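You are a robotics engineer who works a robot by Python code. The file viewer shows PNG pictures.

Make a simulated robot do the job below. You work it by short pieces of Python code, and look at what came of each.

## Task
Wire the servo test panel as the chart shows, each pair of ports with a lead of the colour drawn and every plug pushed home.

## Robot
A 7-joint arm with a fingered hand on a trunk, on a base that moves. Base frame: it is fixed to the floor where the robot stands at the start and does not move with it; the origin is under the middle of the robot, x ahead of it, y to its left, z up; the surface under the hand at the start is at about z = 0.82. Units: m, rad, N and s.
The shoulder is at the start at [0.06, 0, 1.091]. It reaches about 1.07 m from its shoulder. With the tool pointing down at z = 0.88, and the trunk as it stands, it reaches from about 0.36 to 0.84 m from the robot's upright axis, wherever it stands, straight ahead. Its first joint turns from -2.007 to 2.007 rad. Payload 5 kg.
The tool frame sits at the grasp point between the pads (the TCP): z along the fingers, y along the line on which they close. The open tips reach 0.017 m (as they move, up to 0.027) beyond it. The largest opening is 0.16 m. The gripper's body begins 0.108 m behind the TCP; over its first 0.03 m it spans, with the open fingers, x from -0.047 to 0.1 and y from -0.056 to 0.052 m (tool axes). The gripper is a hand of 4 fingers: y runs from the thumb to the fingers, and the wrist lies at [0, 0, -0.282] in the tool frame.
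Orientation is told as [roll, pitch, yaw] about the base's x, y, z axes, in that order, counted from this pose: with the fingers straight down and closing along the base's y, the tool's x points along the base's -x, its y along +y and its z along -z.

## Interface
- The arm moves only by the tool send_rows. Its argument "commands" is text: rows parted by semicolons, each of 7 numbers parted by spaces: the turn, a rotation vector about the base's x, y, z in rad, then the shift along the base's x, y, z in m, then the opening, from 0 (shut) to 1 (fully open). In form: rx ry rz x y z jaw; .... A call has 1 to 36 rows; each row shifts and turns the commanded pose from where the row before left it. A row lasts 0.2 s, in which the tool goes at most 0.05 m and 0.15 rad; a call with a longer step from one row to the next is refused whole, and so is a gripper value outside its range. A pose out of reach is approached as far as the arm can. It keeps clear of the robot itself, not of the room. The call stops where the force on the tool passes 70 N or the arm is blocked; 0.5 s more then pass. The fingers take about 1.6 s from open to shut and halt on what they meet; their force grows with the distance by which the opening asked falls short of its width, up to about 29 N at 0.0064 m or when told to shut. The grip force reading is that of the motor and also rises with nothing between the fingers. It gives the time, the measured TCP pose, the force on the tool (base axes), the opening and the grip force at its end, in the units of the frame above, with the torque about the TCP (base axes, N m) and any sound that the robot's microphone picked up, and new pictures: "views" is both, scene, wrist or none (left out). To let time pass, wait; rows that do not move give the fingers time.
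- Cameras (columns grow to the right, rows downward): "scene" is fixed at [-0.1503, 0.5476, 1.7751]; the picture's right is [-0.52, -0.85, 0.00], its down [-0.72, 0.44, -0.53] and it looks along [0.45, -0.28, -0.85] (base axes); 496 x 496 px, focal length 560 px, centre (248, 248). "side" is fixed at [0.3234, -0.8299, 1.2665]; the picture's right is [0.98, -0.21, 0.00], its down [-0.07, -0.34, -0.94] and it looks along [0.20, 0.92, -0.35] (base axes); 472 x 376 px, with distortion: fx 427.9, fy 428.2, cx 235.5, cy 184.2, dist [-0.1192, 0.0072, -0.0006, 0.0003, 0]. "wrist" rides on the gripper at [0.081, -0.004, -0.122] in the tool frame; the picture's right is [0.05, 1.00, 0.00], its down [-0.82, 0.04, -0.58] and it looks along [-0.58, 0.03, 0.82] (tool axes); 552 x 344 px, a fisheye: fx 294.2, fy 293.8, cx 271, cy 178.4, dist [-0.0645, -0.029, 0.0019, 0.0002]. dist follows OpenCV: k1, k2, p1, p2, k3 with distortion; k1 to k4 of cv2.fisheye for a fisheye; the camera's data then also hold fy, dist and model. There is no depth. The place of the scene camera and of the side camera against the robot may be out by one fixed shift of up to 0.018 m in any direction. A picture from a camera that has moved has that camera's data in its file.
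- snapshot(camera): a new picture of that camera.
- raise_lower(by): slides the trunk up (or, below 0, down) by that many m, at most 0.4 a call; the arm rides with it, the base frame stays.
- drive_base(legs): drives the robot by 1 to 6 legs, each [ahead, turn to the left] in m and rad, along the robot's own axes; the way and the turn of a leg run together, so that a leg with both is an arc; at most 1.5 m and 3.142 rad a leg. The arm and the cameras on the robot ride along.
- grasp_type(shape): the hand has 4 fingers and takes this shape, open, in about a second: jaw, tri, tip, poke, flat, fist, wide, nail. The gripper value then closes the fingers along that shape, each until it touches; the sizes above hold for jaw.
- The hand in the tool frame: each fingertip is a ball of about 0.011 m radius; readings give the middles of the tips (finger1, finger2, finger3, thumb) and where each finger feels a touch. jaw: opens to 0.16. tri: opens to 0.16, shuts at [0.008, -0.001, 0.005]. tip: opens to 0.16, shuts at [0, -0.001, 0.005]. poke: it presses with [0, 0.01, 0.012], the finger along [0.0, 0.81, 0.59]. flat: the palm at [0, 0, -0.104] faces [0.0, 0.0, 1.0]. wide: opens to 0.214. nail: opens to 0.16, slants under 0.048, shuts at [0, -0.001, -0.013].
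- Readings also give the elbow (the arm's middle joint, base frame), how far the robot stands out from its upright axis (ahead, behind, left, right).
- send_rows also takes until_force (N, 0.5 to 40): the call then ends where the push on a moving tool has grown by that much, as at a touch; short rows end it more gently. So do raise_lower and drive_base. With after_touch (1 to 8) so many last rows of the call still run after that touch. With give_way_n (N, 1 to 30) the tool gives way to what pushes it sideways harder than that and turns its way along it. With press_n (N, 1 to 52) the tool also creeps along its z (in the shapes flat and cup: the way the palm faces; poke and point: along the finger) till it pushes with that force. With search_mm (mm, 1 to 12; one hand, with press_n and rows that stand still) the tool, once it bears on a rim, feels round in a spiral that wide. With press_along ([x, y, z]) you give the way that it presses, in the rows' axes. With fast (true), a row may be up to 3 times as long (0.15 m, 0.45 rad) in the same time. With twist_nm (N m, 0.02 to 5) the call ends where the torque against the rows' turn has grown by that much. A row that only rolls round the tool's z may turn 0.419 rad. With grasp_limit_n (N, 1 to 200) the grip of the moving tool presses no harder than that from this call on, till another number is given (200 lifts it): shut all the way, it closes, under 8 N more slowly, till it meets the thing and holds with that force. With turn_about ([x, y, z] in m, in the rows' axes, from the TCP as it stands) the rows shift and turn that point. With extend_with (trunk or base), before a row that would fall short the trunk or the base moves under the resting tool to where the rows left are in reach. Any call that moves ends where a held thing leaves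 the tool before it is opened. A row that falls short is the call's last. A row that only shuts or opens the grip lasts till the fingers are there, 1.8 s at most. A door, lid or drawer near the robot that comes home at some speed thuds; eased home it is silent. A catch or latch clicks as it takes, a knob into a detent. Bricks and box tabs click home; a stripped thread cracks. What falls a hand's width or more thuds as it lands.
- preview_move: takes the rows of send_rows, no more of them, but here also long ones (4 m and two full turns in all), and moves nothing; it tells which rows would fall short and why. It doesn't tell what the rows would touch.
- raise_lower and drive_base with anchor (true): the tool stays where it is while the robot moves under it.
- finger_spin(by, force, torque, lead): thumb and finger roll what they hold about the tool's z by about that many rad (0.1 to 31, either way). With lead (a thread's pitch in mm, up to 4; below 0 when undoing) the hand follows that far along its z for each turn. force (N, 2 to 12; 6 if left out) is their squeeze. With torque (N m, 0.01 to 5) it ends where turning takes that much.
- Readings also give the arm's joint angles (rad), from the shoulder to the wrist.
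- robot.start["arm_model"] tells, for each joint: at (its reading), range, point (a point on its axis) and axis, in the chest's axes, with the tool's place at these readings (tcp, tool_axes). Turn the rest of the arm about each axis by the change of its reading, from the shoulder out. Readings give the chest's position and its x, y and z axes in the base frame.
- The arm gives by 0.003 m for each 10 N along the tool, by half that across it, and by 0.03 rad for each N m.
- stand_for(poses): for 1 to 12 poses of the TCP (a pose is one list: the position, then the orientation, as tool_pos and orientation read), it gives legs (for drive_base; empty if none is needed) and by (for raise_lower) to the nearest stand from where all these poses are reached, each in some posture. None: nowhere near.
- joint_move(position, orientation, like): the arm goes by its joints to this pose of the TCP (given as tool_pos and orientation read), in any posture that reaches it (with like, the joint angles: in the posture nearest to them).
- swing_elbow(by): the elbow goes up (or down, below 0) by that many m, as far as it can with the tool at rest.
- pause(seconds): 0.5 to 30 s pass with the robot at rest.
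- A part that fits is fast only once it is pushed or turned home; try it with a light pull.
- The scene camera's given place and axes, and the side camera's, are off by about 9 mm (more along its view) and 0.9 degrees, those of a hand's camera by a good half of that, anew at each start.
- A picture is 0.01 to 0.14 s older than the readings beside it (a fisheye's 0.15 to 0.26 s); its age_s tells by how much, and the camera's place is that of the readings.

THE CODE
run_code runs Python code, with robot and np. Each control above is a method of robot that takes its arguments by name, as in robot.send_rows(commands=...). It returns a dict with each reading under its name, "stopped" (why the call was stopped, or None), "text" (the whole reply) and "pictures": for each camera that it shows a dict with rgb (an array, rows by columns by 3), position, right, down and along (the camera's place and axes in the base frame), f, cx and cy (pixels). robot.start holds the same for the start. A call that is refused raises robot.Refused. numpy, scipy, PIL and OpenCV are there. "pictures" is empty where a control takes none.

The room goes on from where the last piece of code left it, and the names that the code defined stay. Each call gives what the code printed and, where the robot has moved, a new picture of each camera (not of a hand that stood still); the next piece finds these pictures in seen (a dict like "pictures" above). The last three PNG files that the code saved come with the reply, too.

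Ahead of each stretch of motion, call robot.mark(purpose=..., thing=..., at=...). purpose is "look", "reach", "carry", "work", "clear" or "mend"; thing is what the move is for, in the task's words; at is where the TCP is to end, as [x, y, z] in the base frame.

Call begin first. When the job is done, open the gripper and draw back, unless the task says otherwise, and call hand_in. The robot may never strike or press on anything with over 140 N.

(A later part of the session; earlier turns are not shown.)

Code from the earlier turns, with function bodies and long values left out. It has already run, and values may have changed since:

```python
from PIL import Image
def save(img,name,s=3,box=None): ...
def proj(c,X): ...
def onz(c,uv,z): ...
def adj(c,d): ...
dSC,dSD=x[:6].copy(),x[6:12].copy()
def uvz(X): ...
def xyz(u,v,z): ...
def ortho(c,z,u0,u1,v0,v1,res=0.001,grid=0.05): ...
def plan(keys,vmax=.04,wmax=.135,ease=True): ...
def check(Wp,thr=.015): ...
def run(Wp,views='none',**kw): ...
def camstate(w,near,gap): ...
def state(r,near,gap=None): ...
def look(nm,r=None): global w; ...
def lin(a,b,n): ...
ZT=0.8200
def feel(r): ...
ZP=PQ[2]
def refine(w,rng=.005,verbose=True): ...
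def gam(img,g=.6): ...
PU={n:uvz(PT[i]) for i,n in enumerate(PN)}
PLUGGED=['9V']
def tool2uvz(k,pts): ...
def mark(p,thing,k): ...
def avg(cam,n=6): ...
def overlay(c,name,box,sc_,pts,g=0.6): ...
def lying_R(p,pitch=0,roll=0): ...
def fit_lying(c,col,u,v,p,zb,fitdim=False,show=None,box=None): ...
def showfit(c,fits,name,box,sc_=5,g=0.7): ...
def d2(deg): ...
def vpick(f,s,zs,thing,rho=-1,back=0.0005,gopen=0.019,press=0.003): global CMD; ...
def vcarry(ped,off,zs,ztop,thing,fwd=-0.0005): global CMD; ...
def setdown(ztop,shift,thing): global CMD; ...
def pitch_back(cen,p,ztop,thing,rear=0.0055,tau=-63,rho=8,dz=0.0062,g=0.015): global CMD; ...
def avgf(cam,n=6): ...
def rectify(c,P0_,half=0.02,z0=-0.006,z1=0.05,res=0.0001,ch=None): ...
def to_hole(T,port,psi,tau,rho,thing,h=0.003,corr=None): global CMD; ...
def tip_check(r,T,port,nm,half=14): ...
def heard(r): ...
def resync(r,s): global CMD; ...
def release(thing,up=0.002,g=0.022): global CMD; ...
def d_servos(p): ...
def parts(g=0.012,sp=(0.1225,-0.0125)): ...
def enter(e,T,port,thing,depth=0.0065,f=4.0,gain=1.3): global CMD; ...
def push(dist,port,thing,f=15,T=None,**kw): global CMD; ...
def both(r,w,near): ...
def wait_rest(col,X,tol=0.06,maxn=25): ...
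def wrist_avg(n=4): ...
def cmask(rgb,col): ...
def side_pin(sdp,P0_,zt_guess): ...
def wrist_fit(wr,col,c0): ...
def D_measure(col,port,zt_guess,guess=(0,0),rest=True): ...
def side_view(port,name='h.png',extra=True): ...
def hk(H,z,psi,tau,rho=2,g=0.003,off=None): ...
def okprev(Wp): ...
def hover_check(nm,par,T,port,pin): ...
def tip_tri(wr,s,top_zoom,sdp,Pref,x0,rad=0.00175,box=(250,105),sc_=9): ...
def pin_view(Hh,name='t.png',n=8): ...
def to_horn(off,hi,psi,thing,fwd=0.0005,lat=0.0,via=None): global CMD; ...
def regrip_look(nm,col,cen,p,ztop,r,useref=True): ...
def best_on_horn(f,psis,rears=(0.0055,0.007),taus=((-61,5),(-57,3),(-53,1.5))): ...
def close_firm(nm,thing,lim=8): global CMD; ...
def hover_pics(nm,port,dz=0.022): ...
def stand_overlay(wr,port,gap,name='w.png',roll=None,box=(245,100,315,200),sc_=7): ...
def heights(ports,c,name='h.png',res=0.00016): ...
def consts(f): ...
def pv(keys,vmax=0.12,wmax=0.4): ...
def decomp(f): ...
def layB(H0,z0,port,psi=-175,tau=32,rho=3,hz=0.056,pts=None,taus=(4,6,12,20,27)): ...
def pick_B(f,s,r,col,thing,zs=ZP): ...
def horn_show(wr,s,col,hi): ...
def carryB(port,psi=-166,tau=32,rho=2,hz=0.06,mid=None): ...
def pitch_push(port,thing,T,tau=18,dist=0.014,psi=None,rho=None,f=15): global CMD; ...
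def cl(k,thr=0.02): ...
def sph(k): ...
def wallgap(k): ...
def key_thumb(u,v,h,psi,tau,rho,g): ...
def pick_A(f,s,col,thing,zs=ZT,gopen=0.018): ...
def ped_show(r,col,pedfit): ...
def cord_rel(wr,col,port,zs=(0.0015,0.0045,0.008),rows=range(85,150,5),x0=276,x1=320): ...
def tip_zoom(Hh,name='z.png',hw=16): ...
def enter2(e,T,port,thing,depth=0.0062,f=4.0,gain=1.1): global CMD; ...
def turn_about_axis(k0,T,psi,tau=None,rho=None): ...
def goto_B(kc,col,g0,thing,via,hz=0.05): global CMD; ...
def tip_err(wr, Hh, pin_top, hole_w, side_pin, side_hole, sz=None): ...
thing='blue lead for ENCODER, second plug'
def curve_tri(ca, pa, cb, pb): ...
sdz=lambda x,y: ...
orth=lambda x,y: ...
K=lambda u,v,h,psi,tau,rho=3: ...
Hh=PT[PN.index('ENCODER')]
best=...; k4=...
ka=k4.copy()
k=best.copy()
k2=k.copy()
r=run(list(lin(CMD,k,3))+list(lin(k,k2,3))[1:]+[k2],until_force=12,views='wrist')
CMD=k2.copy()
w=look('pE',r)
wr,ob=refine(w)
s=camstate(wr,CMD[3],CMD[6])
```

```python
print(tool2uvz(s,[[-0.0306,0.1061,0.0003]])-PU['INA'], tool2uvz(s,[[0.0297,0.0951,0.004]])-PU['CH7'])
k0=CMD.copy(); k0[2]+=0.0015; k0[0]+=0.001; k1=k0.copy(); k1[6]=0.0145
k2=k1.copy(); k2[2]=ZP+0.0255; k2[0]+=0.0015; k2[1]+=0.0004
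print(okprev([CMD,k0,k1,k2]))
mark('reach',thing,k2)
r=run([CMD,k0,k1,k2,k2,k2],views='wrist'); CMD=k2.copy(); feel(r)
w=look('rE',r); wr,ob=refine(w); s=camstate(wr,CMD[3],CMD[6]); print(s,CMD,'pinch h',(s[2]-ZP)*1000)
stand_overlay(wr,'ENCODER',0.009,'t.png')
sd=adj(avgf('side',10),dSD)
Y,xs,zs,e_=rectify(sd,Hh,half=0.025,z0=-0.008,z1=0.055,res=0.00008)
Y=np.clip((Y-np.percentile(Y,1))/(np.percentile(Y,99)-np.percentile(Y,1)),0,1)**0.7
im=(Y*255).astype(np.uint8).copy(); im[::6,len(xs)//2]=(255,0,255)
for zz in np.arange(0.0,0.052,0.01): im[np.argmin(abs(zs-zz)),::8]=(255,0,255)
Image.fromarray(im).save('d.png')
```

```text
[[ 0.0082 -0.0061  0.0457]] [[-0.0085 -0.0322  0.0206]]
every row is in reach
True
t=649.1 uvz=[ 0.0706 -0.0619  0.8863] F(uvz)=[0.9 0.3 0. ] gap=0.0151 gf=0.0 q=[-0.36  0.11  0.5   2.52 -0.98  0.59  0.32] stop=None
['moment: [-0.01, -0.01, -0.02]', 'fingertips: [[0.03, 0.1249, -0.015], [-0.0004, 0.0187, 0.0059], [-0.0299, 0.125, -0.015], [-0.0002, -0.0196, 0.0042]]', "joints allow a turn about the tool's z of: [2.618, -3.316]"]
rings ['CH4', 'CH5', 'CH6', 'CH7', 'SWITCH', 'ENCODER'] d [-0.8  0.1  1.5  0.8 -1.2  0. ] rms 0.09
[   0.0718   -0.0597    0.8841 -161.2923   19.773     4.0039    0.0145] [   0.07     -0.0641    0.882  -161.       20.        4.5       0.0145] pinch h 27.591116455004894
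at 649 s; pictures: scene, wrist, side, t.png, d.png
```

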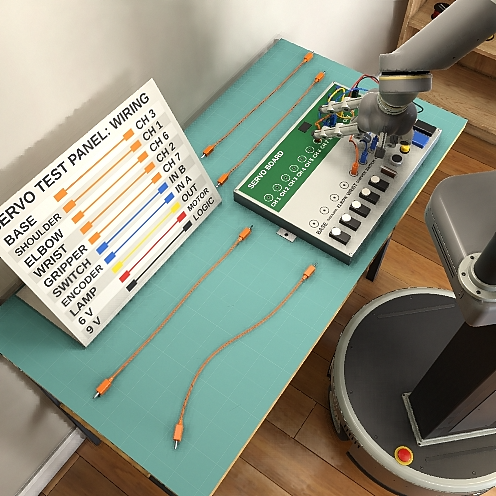

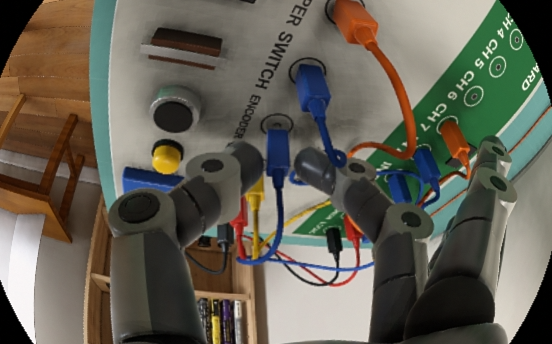

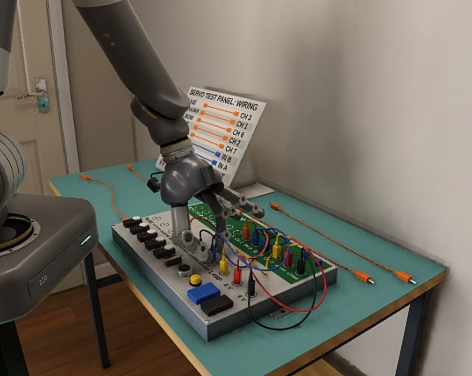

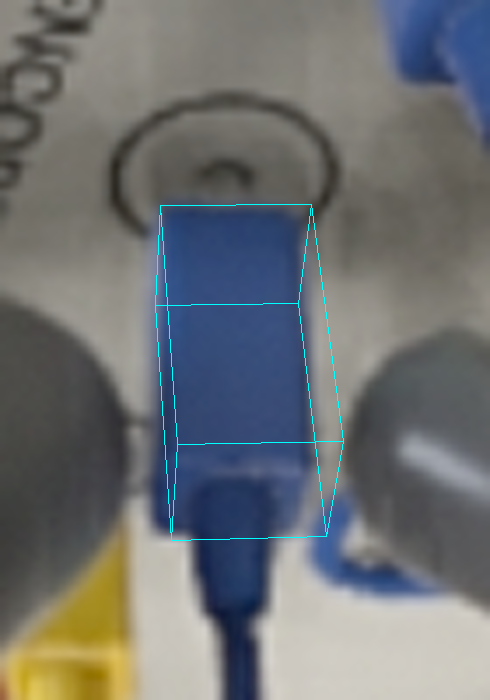

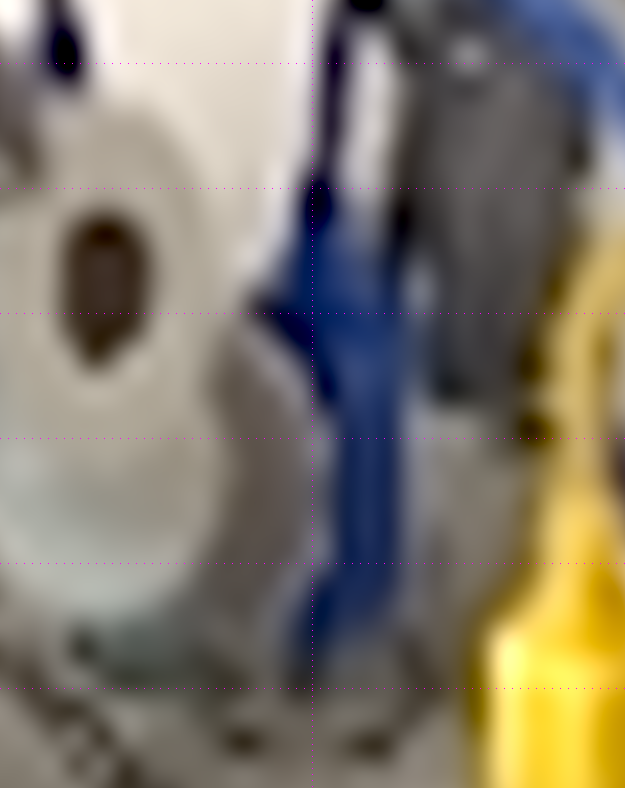

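```python
k=CMD.copy(); k[0]-=0.0014; k[1]-=0.0008; k[2]-=0.0004; k[5]=5.8; k1=k.copy(); k1[6]=0.003
k4=k1.copy(); k4[2]-=0.0135
if okprev([CMD,k,k1,k4]):
    mark('reach',thing,k1)
    r=run([CMD,k,k1,k1],grasp_limit_n=16); CMD=k1.copy(); feel(r)
    if r['grasp_force']>9:
        r,w,wr,s=push(0.0135,'ENCODER',thing,f=19); stand_overlay(wr,'ENCODER',0.001,'t.png')
```

```text
every row is in reach
t=651.3 uvz=[ 0.0692 -0.0612  0.8874] F(uvz)=[-0.   0.7 -0.7] gap=0.0072 gf=16.0 q=[-0.37  0.1   0.5   2.54 -1.    0.56  0.36] stop=None
['moment: [0.0, -0.08, 0.03]', 'fingertips: [[0.0302, 0.0981, 0.0036], [0.0003, 0.0129, 0.0064], [-0.0303, 0.1022, 0.0017], [-0.0004, -0.0162, 0.0038]]', 'touch: [-, [-0.0006, 0.006, 0.0059], -, [0.0002, -0.0058, 0.0035]]', "joints allow a turn about the tool's z of: [2.618, -3.316]"]
t=653.7 uvz=[ 0.0682 -0.0611  0.8793] F(uvz)=[ 0.3 -2.5 13.5] gap=0.0077 gf=16.0 q=[-0.39  0.12  0.48  2.55 -1.08  0.54  0.48] stop=None
['moment: [0.26, -0.48, -0.02]', 'fingertips: [[0.0299, 0.0964, 0.0039], [-0.0004, 0.014, 0.0064], [-0.0302, 0.1045, 0.0002], [-0.0008, -0.0155, 0.003]]', 'touch: [-, [-0.0005, 0.0065, 0.0053], -, [-0.0005, -0.0058, 0.0044]]', "joints allow a turn about the tool's z of: [2.618, -3.491]"]
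rings ['CH4', 'CH5', 'CH6'] d [-0.8 -0.3  2.1  0.1 -0.3 -0. ] rms 0.05
['heard: snap'] pinch h mm 19.8 cmd-act -8.2 tip depth None
at 654 s; pictures: scene, wrist, side, w.png, t.png
```

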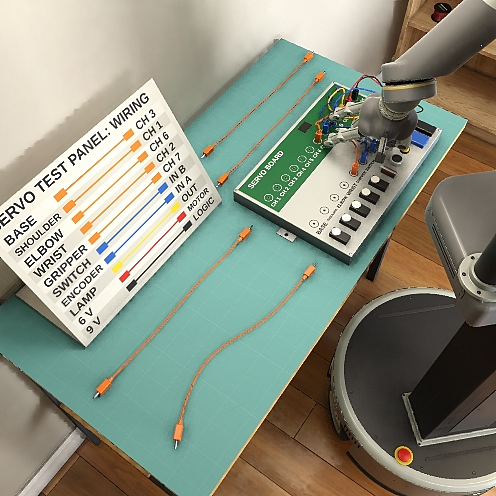

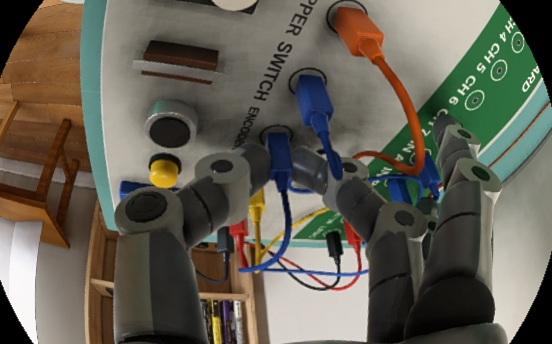

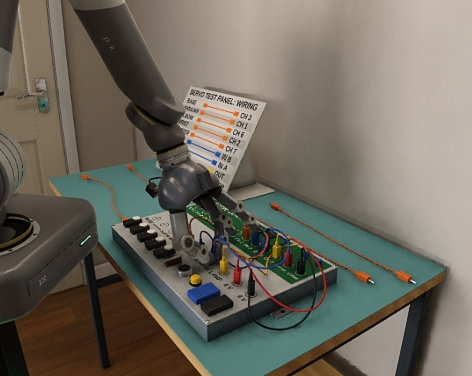

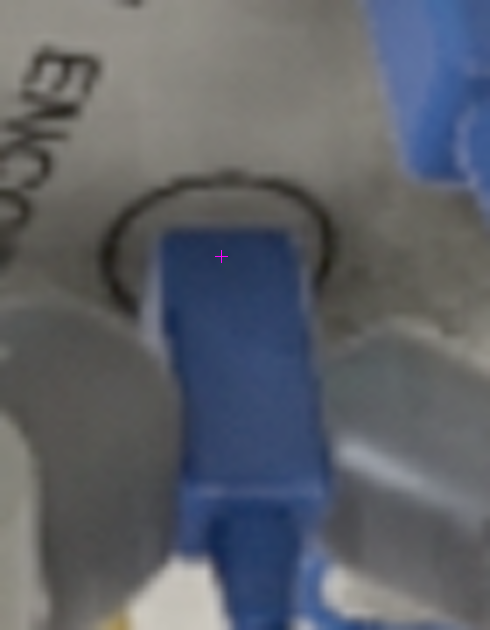

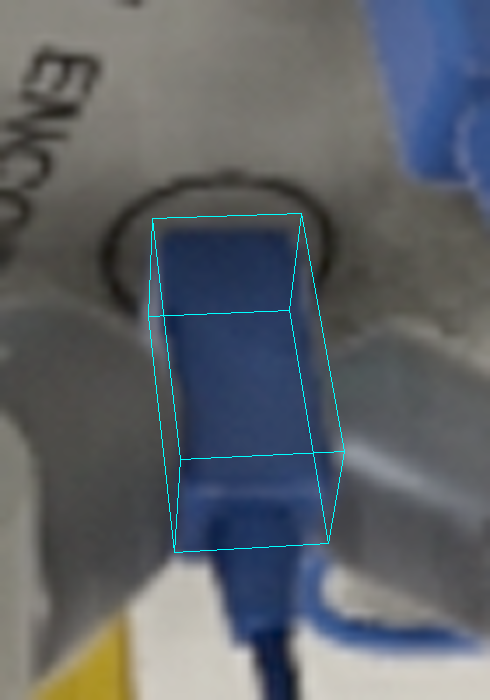

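```python
PLUGGED.append('ENCODER'); print(PLUGGED)
scp=adj(avg('scene',5),dSC); sdp=adj(avg('side',5),dSD)
for nm,g0 in(('o3R',(0.2385,0.176,0)),('o4R',(0.288,0.242,-2)),('o3L',(-0.168,0.178,180)),('o4L',(-0.125,0.255,180))):
    for c in(scp,sdp):
        try: f_,er=fit_lying(c,'orange',*g0,ZT); print(nm,np.round(f_[:3],4),round(er,2))
        except Exception as e: print(nm,e)
for psi in(-360,-350,-345,-340):
    for g_ in(0.018,0.007):
        k=np.array([0.2385,0.176,ZT+0.0135,psi,0,-1,g_]); print(psi,g_,cl(k,0.012))
save(ortho(scp,ZT+0.006,-0.25,0.35,-0.2,0.36,0.0006),'s.png',1)
```

```text
['9V', 'LOGIC', '6V', 'MOTOR', 'OUT', 'LAMP', 'INB', 'SWITCH', 'CH7', 'GRIPPER', 'INA', 'ENCODER']
o3R [ 0.2385  0.1763 -1.7587] 0.11
o3R [0.237  0.1773 1.6114] 0.08
o4R [ 0.2868  0.2405 -2.3504] 0.14
o4R [0.2859 0.2419 0.148 ] 0.09
o3L [ -0.171    0.1779 178.473 ] 0.1
o3L [ -0.1593   0.1692 182.061 ] 0.51
o4L [ -0.1223   0.2559 175.9447] 0.1
o4L [ -0.1244   0.2577 177.4591] 0.1
-360 0.018 {'fing/table': 3, 'thumb/table': 4, 'f2d/panel': 12, 'sp3/panel': -18, 'sp3/LOGIC': 3, 'sp3d/panel': 3, 'sp3d/LOGIC': 3}
-360 0.007 {'fing/table': 3, 'thumb/table': 4, 'sp1/table': 2, 'sp3/table': 2, 'sp3/panel': -21, 'sp3/caps': 7, 'sp3d/panel': -8, 'sp3d/caps': 0}
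-350 0.018 {'fing/table': 3, 'thumb/table': 4, 'sp3/panel': 1, 'sp3d/panel': 5}
-350 0.007 {'fing/table': 3, 'thumb/table': 4, 'sp1/table': 2, 'sp3/table': 2, 'sp3/panel': -4, 'sp3d/panel': -6}
-345 0.018 {'fing/table': 3, 'thumb/table': 4, 'sp3/panel': 12, 'sp3d/panel': 11}
-345 0.007 {'fing/table': 3, 'thumb/table': 4, 'sp1/table': 2, 'sp3/table': 2, 'sp3/panel': 4, 'sp3d/panel': 1}
-340 0.018 {'fing/table': 3, 'thumb/table': 4}
-340 0.007 {'fing/table': 3, 'thumb/table': 4, 'sp1/table': 2, 'sp3/table': 2, 'sp3d/panel': 9}
at 654 s; pictures: s.png
```

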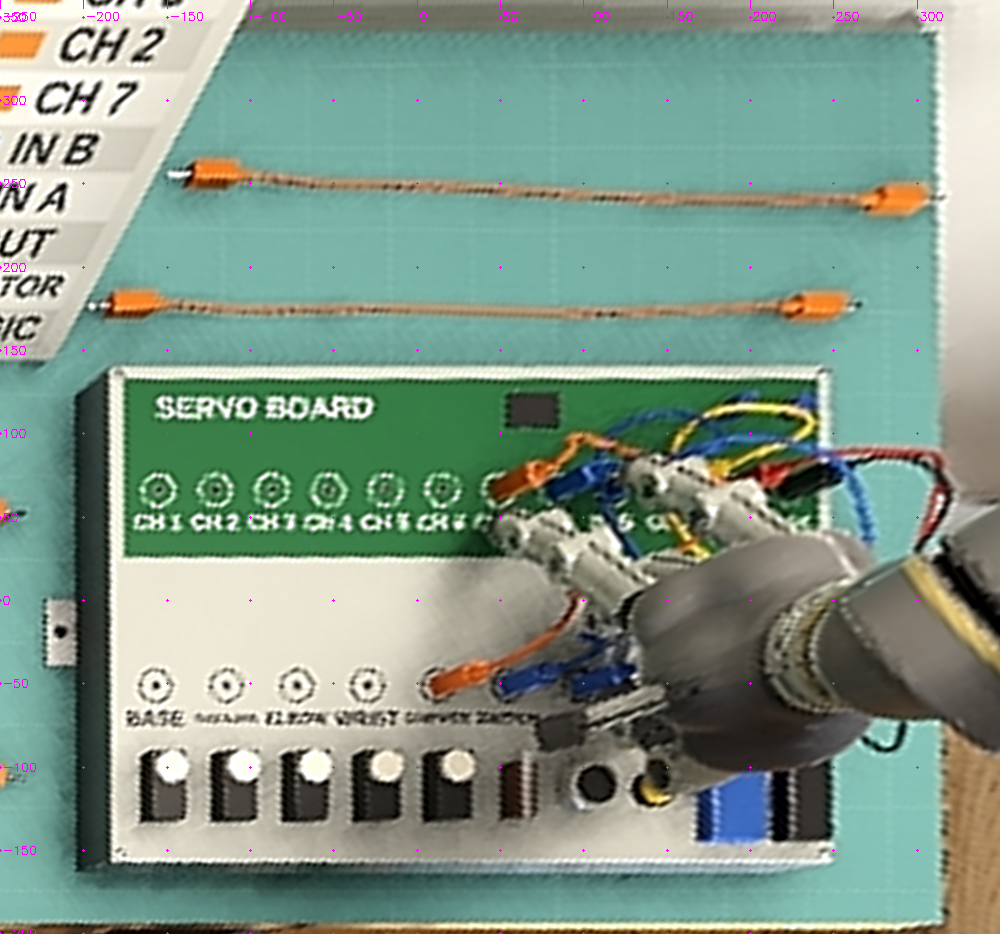

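```python
ka=CMD.copy(); ka[2]+=0.0058; kb=ka.copy(); kb[6]=0.020
K=lambda u,v,z,psi,tau,rho,g=0.020:np.array([u,v,z,psi,tau,rho,g])
kh=K(0.238,0.1765,ZT+0.062,-342,0,-1,0.022)
ks=[kb,K(kb[0]-0.005,kb[1]-0.001,kb[2]+0.03,-162,20,5.8),K(0.064,-0.05,ZP+0.105,-168,17,4),K(0.10,0.02,ZP+0.145,-215,8,1),K(0.175,0.11,ZP+0.145,-290,2,-1,0.022),K(0.228,0.168,ZP+0.10,-336,0,-1,0.022),kh]
Wp=plan(ks,vmax=0.03,wmax=0.14); check(Wp); print(min(wallgap(k) for k in Wp))
ok=okprev([CMD,ka]+list(Wp))
if ok:
    mark('clear',thing,ks[1])
    r=run([CMD,ka,kb]); CMD=kb.copy()
    thing='orange lead for CH 6, first plug'
    mark('reach',thing,kh)
    r=run(list(Wp)+[kh],views='wrist'); feel(r); print([l for l in r['text'].split('\n') if 'reach' in l])
    CMD=kh.copy()
    w=look('o3',r); s=camstate(w,CMD[3],CMD[6]); print(s,state(r,CMD[3]))
    f,er=fit_lying(w,'orange',0.238,0.1765,0,ZT); print(f,er)
    showfit(w,[[xyz(f[0],f[1],ZT+0.006),lying_R(f[2])]],'w.png',(190,60,370,205),4)
    Image.fromarray(heights(['CH7','INA','INB','OUT','GRIPPER','SWITCH','ENCODER','LAMP'],adj(avgf('side',6),dSD))).save('h.png')
```

```text
rows 29 tight: {'fing/panel': (9, 0), 'fing/ENCODER': (-4, 1), 'thumb/panel': (5, 0), 'thumb/ctrl': (3, 0), 'thumb/ENCODER': (8, 0), 'f2d/ENCODER': (12, 0), 'thd/ctrl': (3, 0), 'sp1/CH7': (11, 0), 'sp3/INA': (12, 0)}
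(np.float64(100.0), 'thk')
every row is in reach
t=655.2 uvz=[ 0.0704 -0.0634  0.879 ] F(uvz)=[ 0.4 -0.4 -0.3] gap=0.0221 gf=0.1 q=[-0.37  0.12  0.49  2.54 -1.04  0.55  0.42] stop=None
t=661.4 uvz=[0.2387 0.1799 0.8885] F(uvz)=[ 0.2  0.1 -0.2] gap=0.0209 gf=0.0 q=[-0.41  0.72  0.    1.44 -0.29  1.13  2.13] stop=None
['moment: [0.03, 0.03, 0.02]', 'fingertips: [[0.0297, 0.1215, -0.0118], [0.0009, 0.0213, 0.0068], [-0.0301, 0.1249, -0.0151], [0.0002, -0.0239, 0.0039]]', "joints allow a turn about the tool's z of: [2.269, -5.585]"]
[]
[   0.2383    0.1813    0.8825 -341.8038   -0.2718   -1.3797    0.022 ] [   0.2399    0.1802    0.8835 -341.8007   -0.4012   -1.4324    0.0209]
[0.2409 0.178  0.0666 0.024  0.012 ] 0.09418207005246018
at 661 s; pictures: scene, wrist, side, w.png, h.png
```

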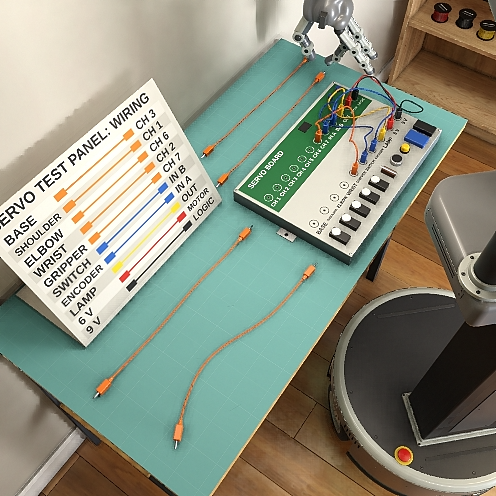

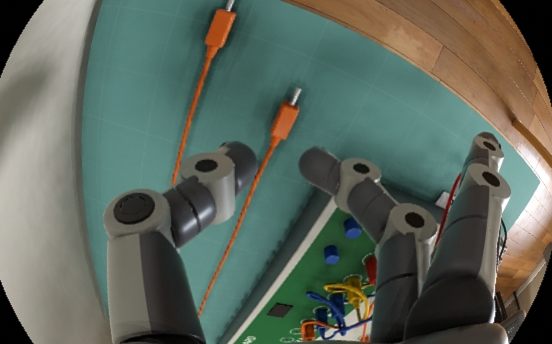

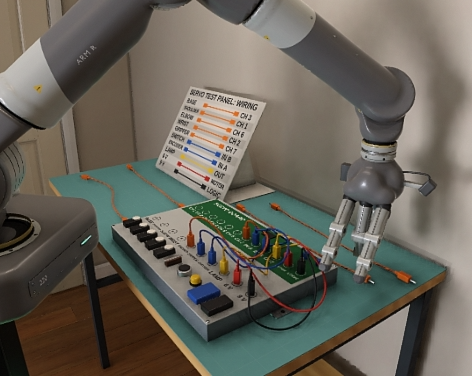

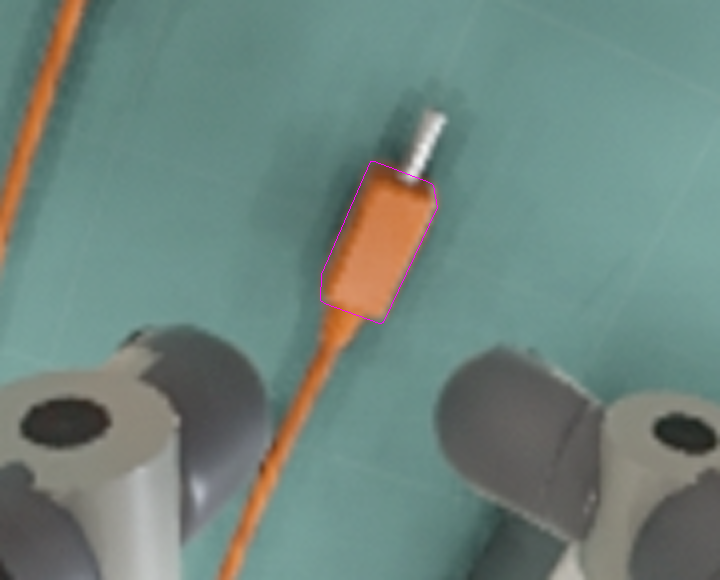

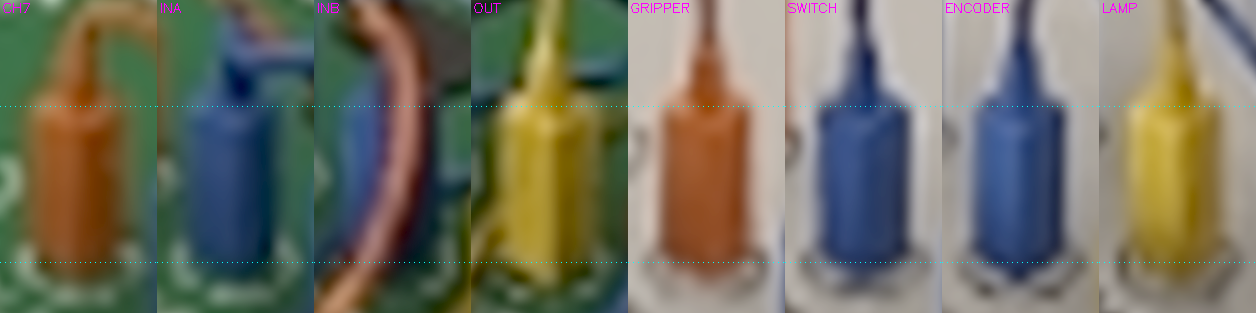

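```python
print(robot.preview_move(commands='0 0 0 0 0 0 0.1375')['text'])
scp=adj(avg('scene',5),dSC); sdp=adj(avg('side',5),dSD)
save(gam(scp['rgb'],0.8),'s.png',8,(320,40,440,140)); save(gam(sdp['rgb'],0.8),'d.png',8,(250,220,390,340))
```

```text
every row is in reach
fingertips at the last pose, as now bent (base frame): [[0.632, -0.307, 0.896], [0.689, -0.218, 0.88], [0.59, -0.264, 0.899], [0.723, -0.189, 0.884]]
at 661 s; pictures: scene, wrist, side, s.png, d.png
```

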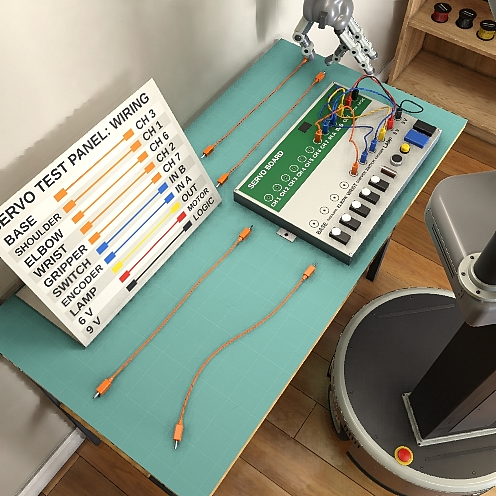

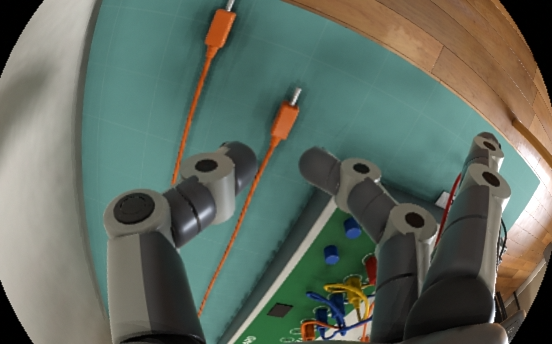

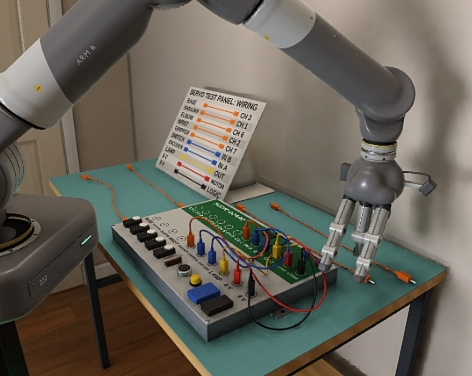

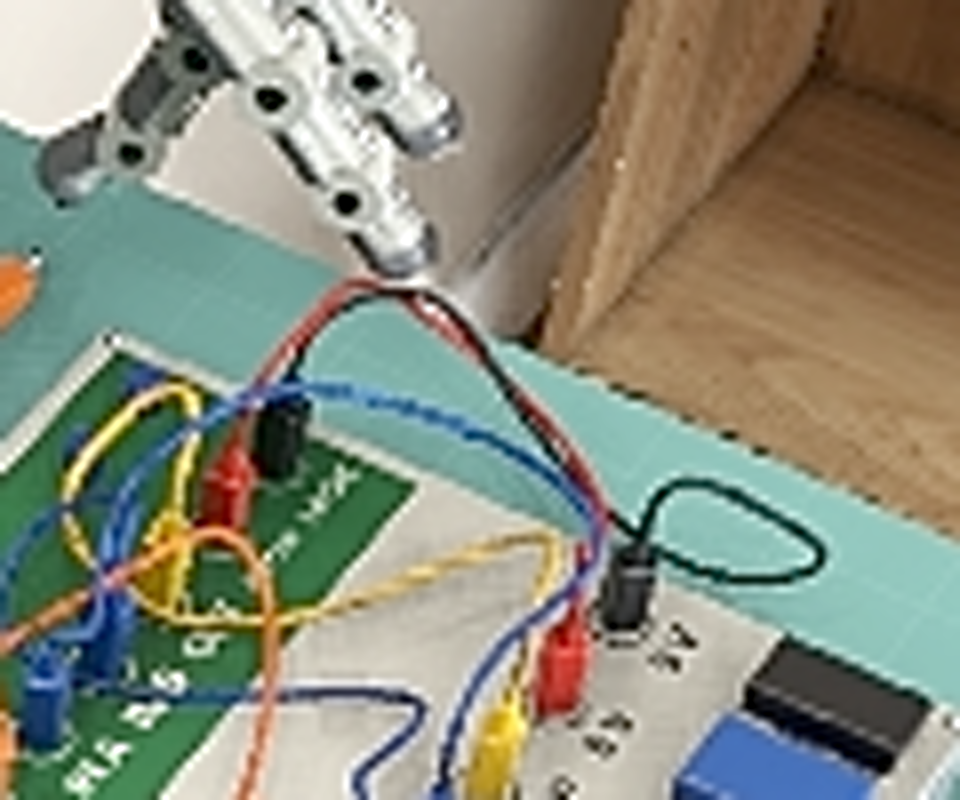

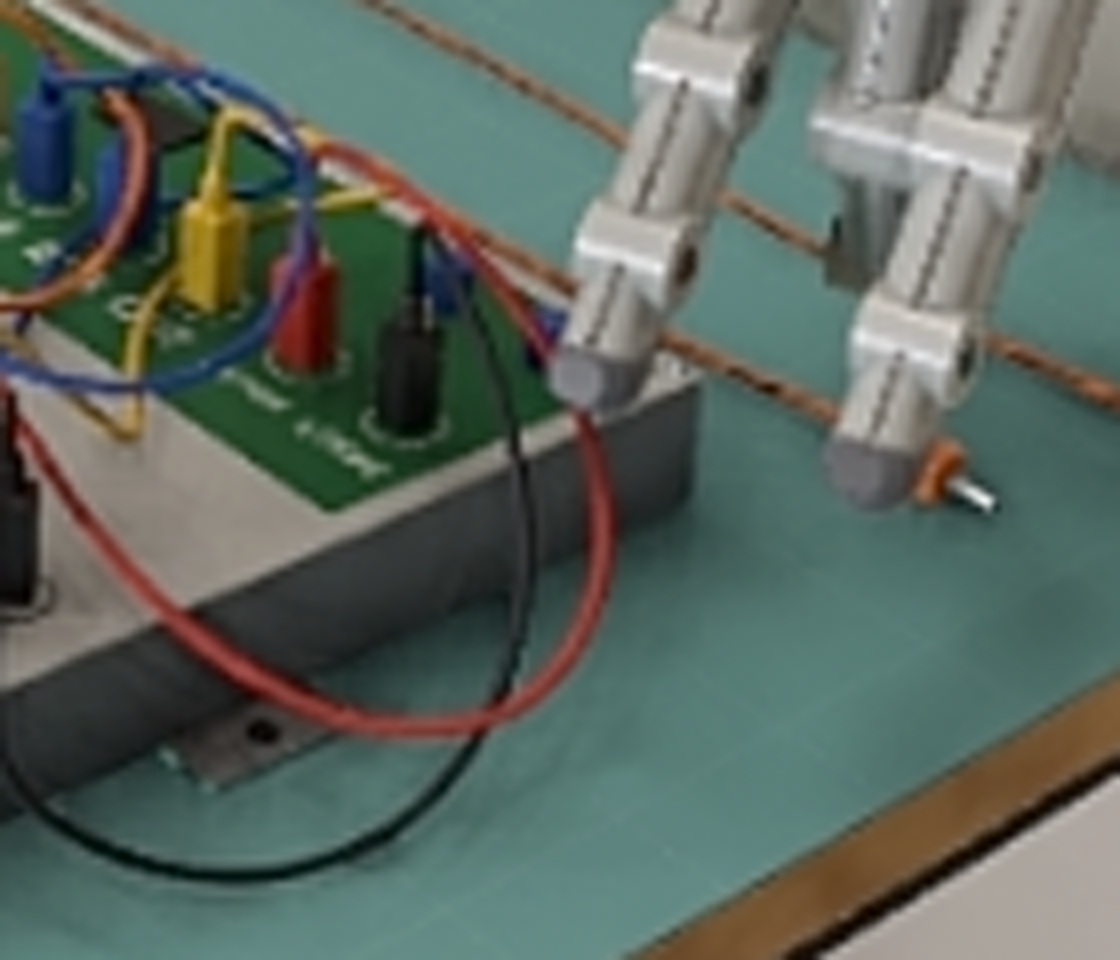

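```python
sdz=lambda x,y:(250+x/8-0.5,220+y/8-0.5); scz=lambda x,y:(320+x/8-0.5,40+y/8-0.5)
print('red'); curve_tri(sdp,[sdz(*p) for p in[(400,185),(480,268),(545,350),(590,440),(604,540),(570,660),(480,718)]],scp,[scz(*p) for p in[(245,420),(280,355),(320,310),(360,285),(420,305),(480,360),(540,425),(600,505),(585,560)]])
print('black'); curve_tri(sdp,[sdz(*p) for p in[(450,260),(490,340),(518,440),(528,560),(505,690),(440,790)]],scp,[scz(*p) for p in[(295,370),(325,320),(380,292),(430,297),(480,345),(530,430),(600,510),(680,570),(760,580)]])
for z in(0.0625,0.0137):
    k=np.array([0.24,0.178,ZT+z,-342,0,-1,0.018]); print(np.round(tool2uvz(k,[[-0.03,0.125,-0.015],[-0.03,0.105,-0.001],[-0.03,0.1054,-0.035]])-[0,0,ZP],3))
ft=np.array([[0.632, -0.307, 0.896], [0.689, -0.218, 0.88], [0.59, -0.264, 0.899], [0.723, -0.189, 0.884]])
mine=tool2uvz(CMD,r['fingertips'])
print(np.round((np.array([uvz(p) for p in ft])-mine)*1000,1))
```

```text
red
[299.5 242.6] [([188.0, 50.0, 62.0], np.float64(0.0)), ([198.0, 40.0, 69.0], np.float64(0.1))]
[309.5 253. ] [([213.0, 52.0, 51.0], np.float64(0.0))]
[317.6 263.2] [([223.0, 62.0, 32.0], np.float64(0.0)), ([232.0, 53.0, 40.0], np.float64(0.0))]
[323.2 274.5] [([229.0, 73.0, 9.0], np.float64(0.0)), ([248.0, 52.0, 26.0], np.float64(0.1))]
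[325. 287.] [([229.0, 81.0, -21.0], np.float64(0.1)), ([263.0, 43.0, 12.0], np.float64(0.0))]
[320.8 302. ] [([272.0, 25.0, -5.0], np.float64(0.3))]
[309.5 309.2] [([268.0, 4.0, -13.0], np.float64(0.2))]
black
[305.8 252. ] [([202.0, 52.0, 49.0], np.float64(0.1))]
[310.8 262. ] [([210.0, 59.0, 30.0], np.float64(0.0)), ([229.0, 39.0, 46.0], np.float64(0.0))]
[314.2 274.5] [([245.0, 33.0, 32.0], np.float64(0.2))]
[315.5 289.5] [([259.0, 24.0, 13.0], np.float64(0.2))]
[312.6 305.8] [([267.0, 11.0, -10.0], np.float64(0.3))]
[304.5 318.2] [([269.0, -7.0, -25.0], np.float64(0.0))]
[[0.249 0.049 0.044]
 [0.243 0.069 0.03 ]
 [0.243 0.068 0.064]]
[[ 0.249  0.049 -0.005]
 [ 0.243  0.069 -0.019]
 [ 0.243  0.068  0.015]]
[[ 1.1  3.3 -0.7]
 [-0.   3.9  0.2]
 [ 0.8  3.3 -0.9]
 [ 1.2  3.9  0.5]]
at 661 s; pictures: none, as the robot has not moved
```

```python
def cmd_off(r):
    t=robot.preview_move(commands='0 0 0 0 0 0 %.5f'%(CMD[6]/.16))['text']
    ft=np.array(eval(t.split('(base frame):')[1].split('\n')[0]))
    return (np.array([uvz(p) for p in ft])-tool2uvz(CMD,r['fingertips'])).mean(0)
d=cmd_off(r); print(d); CMD[:3]+=d
f2=f.copy(); f2[2]=17.0
r=vpick(f2,s,ZT,thing,back=-0.0005,press=0.0032,gopen=0.02)
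w=look('g',r); s=camstate(w,CMD[3],CMD[6]); print(s,state(r,CMD[3]),CMD)
fg,er=fit_lying(w,'orange',s[0],s[1],10,s[2]-0.0135); print(fg,er)
off=np.array([(fg[:2]-s[:2])@d2(s[3]),(fg[:2]-s[:2])@d2(s[3]+90),(fg[2]-s[3]+180)%360-180]); print('off',off)
showfit(w,[[xyz(fg[0],fg[1],s[2]-0.0135+0.006),lying_R(fg[2])]],'w.png',(210,95,350,205),5)
```

```text
[ 0.0008  0.0036 -0.0002]
t=664.0 uvz=[0.2414 0.1759 0.8373] F(uvz)=[-0.4 -0.5  4.2] gap=0.0125 gf=3.9 q=[-0.41  0.78 -0.    1.47 -0.24  1.01  2.17] stop=None
['moment: [0.02, 0.01, 0.01]', 'fingertips: [[0.0298, 0.1152, -0.0058], [0.0, 0.0154, 0.0056], [-0.0299, 0.1149, -0.0053], [0.0002, -0.0169, 0.0029]]', 'touch: [-, [0.0008, 0.0085, 0.0113], -, [-0.0021, -0.0114, 0.0113]]', "joints allow a turn about the tool's z of: [2.094, -5.585]"]
[   0.2422    0.1765    0.8332 -342.9074   -0.1747   -1.6617    0.007 ] [   0.2425    0.1762    0.8323 -342.9513   -0.172    -1.7762    0.0125] [   0.2419    0.1769    0.8305 -343.        0.       -1.        0.007 ]
[0.2391 0.1758 6.441  0.024  0.012 ] 0.30074484327942613
off [ -0.0032   0.0003 -10.6516]
at 664 s; pictures: scene, wrist, side, w.png
```

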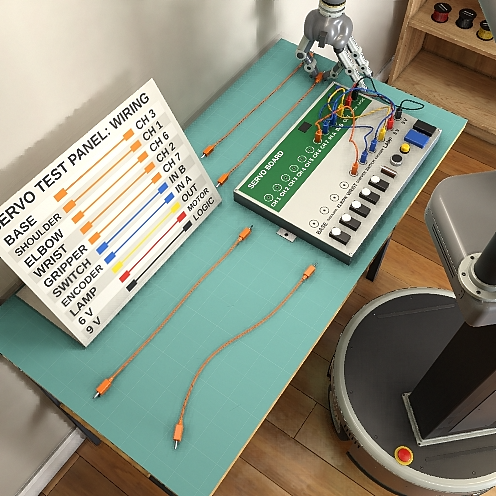

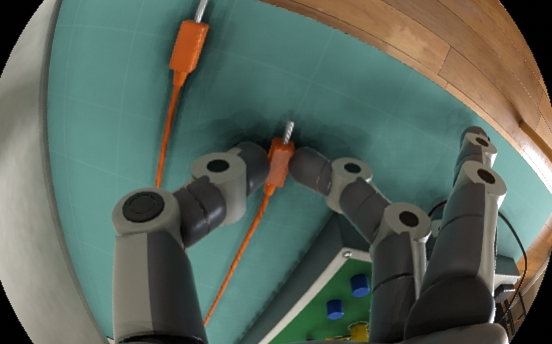

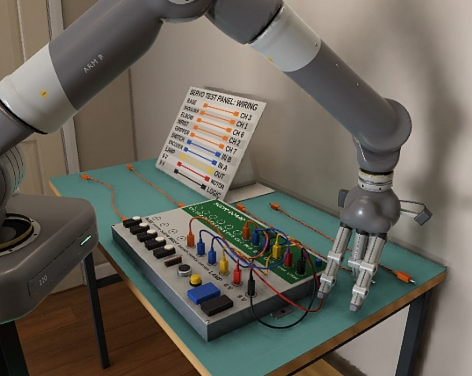

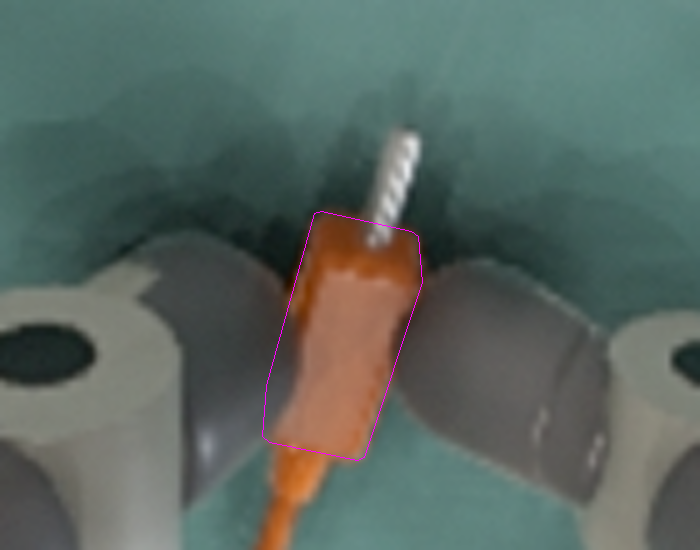

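```python
pedfit,er=fit_lying(w,'orange',0.2868,0.241,-2,ZT); print(pedfit,er)
ped=np.array([0.2868+0.0008,0.2412,-2.0])
print(wallgap(np.array([0.29,0.242,ZT+0.03,-352,0,-1,0.007])))
r=vcarry(ped,off,ZT,ZT+0.012,thing,fwd=0.0015)
w,s,fc=ped_show(r,'orange',pedfit)
```

```text
[ 0.2881  0.2406 -0.405   0.024   0.012 ] 0.10254098800977275
(np.float64(35.0), 'thk')
10
t=666.5 uvz=[0.2918 0.2412 0.8555] F(uvz)=[ 0.2  0.5 -0.5] gap=0.0121 gf=3.9 q=[-0.41  0.96 -0.06  1.08 -0.28  1.27  2.18] stop=None
['moment: [-0.02, 0.0, 0.0]', 'fingertips: [[0.0299, 0.1052, -0.0012], [0.0, 0.0154, 0.0056], [-0.0303, 0.1048, -0.0011], [-0.0002, -0.0174, 0.0042]]', 'touch: [-, [0.001, 0.0066, 0.0058], -, [-0.0014, -0.0073, 0.0066]]', "joints allow a turn about the tool's z of: [1.571, -5.411]"]
[   0.2924    0.2421    0.8515 -351.3335   -0.2833   -1.7305    0.007 ] [   0.293     0.2413    0.8505 -351.201    -0.2293   -1.547     0.0121] [   0.2923    0.2413    0.8497 -351.3484    0.       -1.        0.007 ]
[   0.2904    0.2427 -357.9099    0.024     0.012 ] 0.31518270617597566
at 667 s; pictures: scene, wrist, side, w.png, w2.png
```

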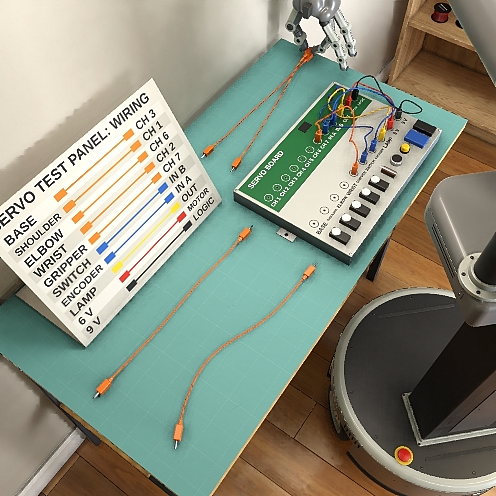

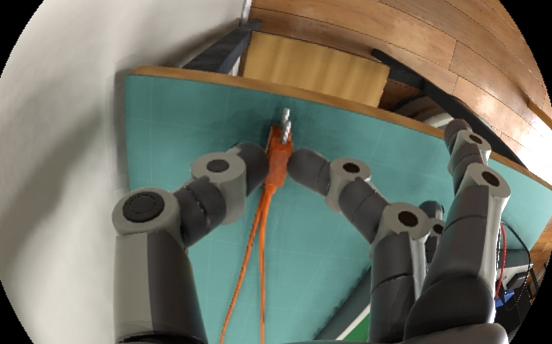

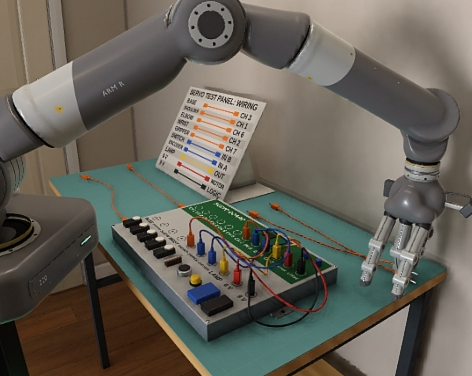

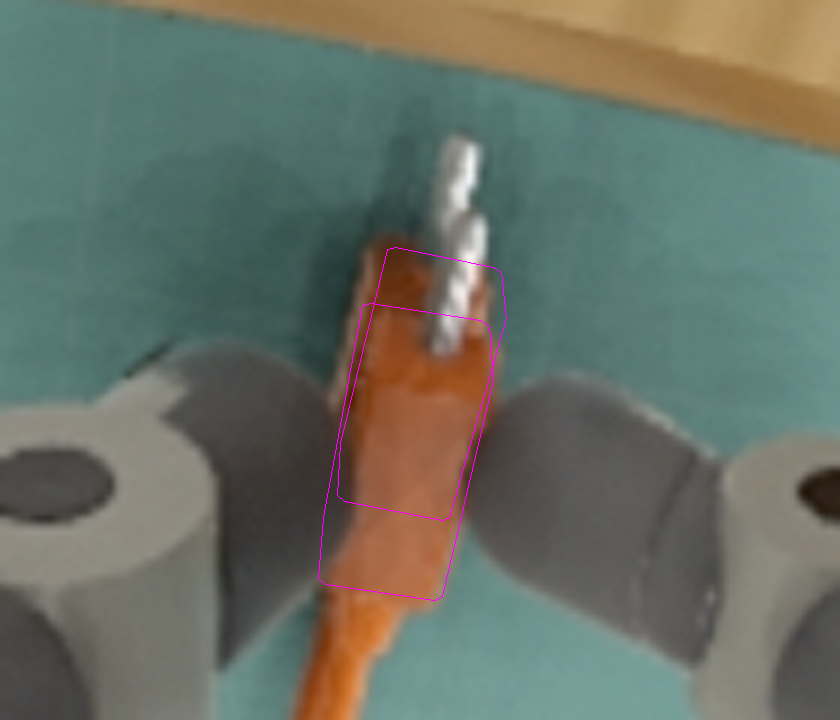

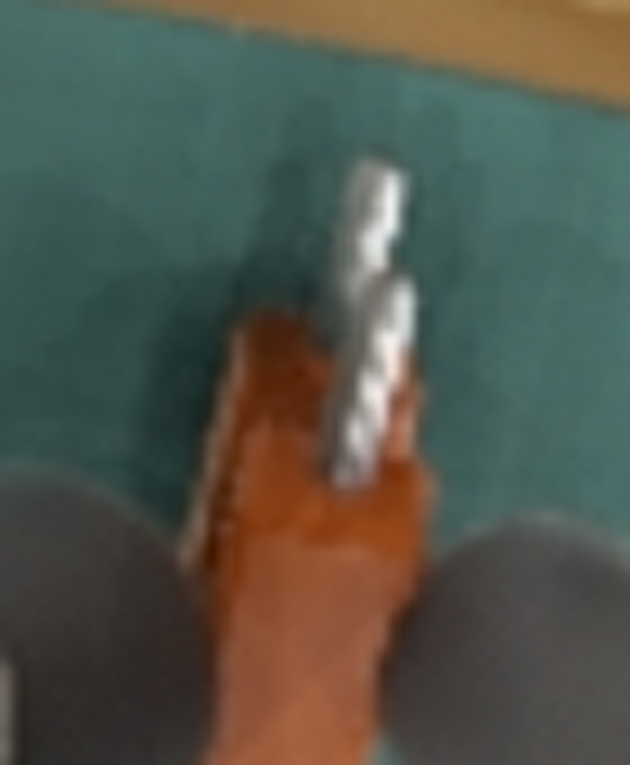

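```python
pt=uvz(np.ravel(onz(w,np.array([245+378/9-0.5,90+160/9-0.5]),ZT+0.006))); ht=uvz(np.ravel(onz(w,np.array([245+398/9-0.5,90+275/9-0.5]),s[2]-0.0075)))
pb=uvz(np.ravel(onz(w,np.array([245+358/9-0.5,90+300/9-0.5]),ZT+0.006))); hb=uvz(np.ravel(onz(w,np.array([245+348/9-0.5,90+487/9-0.5]),s[2]-0.0075)))
print(pt,ht,pb,hb); print('ped centre',pt[:2]-0.0255*d2(-1),'held centre',ht[:2]-0.0255*d2(2))
sdp=adj(avg('side',5),dSD); scp=adj(avg('scene',5),dSC)
q=proj(scp,xyz(0.288,0.241,ZT+0.012))[0].astype(int); save(gam(scp['rgb'],0.8),'s.png',14,(q[0]-25,q[1]-25,q[0]+25,q[1]+25))
```

```text
[0.3159 0.2425 0.826 ] [0.3158 0.2417 0.844 ] [0.3059 0.2415 0.826 ] [0.3014 0.2414 0.844 ]
ped centre [0.2904 0.2429] held centre [0.2903 0.2408]
at 667 s; pictures: s.png
```

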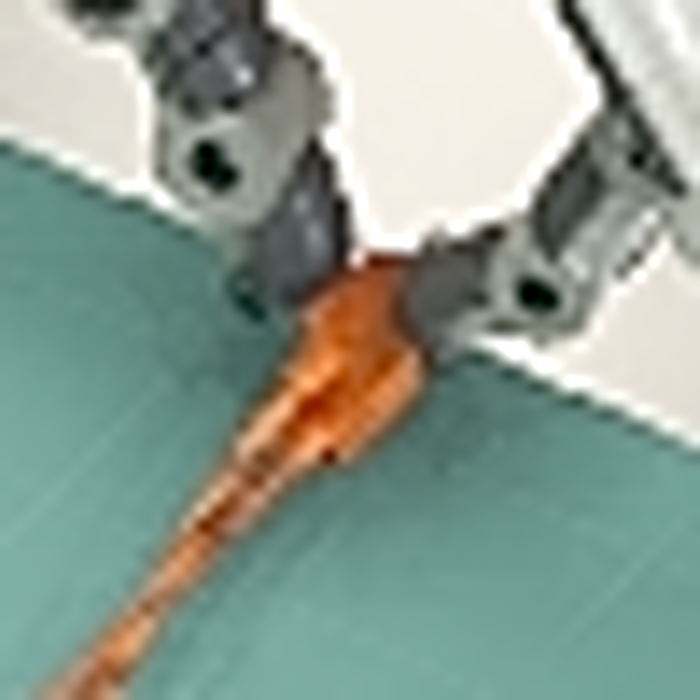

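```python
r=setdown(ZT+0.012,np.array([-0.002,0.0007]),thing)
cen=CMD[:2]-0.0026*d2(CMD[3]); print(cen)
uv=cen-(0.012-0.0065)*d2(-359); k=np.array([uv[0],uv[1],ZT+0.012+0.0057,-359,-62,8,0.016]); print(cl(k,0.012),wallgap(k))
k2=(CMD+k)/2
if okprev([CMD,k2,k]):
    r=pitch_back(cen,1,ZT+0.012,thing,rear=0.0065,tau=-62,rho=8,dz=0.0057,g=0.016)
    fr=regrip_look('rg','orange',cen,1,ZT+0.012,r,useref=False); print(fr[1],CMD)
    save(gam(w['rgb'],0.8),'w2.png',7,(240,95,330,205))
```

```text
t=667.5 uvz=[0.2898 0.2416 0.8508] F(uvz)=[ 0.8 -0.4  2.1] gap=0.0120 gf=3.5 q=[-0.41  0.97 -0.06  1.08 -0.27  1.26  2.19] stop=None
['moment: [0.05, 0.0, 0.01]', 'fingertips: [[0.0299, 0.1052, -0.0012], [0.0, 0.0154, 0.0056], [-0.0303, 0.1048, -0.0011], [0.0001, -0.0163, 0.004]]', 'touch: [-, [0.0009, 0.0059, 0.0056], -, [-0.0025, -0.0072, 0.0061]]', "joints allow a turn about the tool's z of: [1.571, -5.411]"]
[0.2877 0.2416]
{'fing/table': 9, 'thumb/table': 4, 'thd/table': 10, 'sp3/table': 5, 'sp3d/table': 12, 'sp3d/panel': 7} (np.float64(30.6), 'thk')
every row is in reach
t=670.3 uvz=[0.2776 0.2413 0.8407] F(uvz)=[-0.9  0.6  0.1] gap=0.0164 gf=0.1 q=[-1.25  1.35 -0.92  1.25 -0.52  1.04  3.01] stop=None
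['moment: [0.0, 0.0, 0.01]', 'fingertips: [[0.0301, 0.1249, -0.0152], [0.0005, 0.0179, 0.006], [-0.0299, 0.1238, -0.0152], [0.0004, -0.0211, 0.0039]]', "joints allow a turn about the tool's z of: [0.524, -6.283]"]
plug [0.2889 0.2422 2.6785] rms 0.19 from rear 5.5 left 0.1 above axis 1.6 relyaw 1.7
[   0.2825    0.2417    0.8398 -358.2565  -61.8471    7.8421    0.016 ] [   0.2822    0.2415    0.8377 -359.      -62.        8.        0.016 ]
at 670 s; pictures: scene, wrist, side, w.png, w2.png
```

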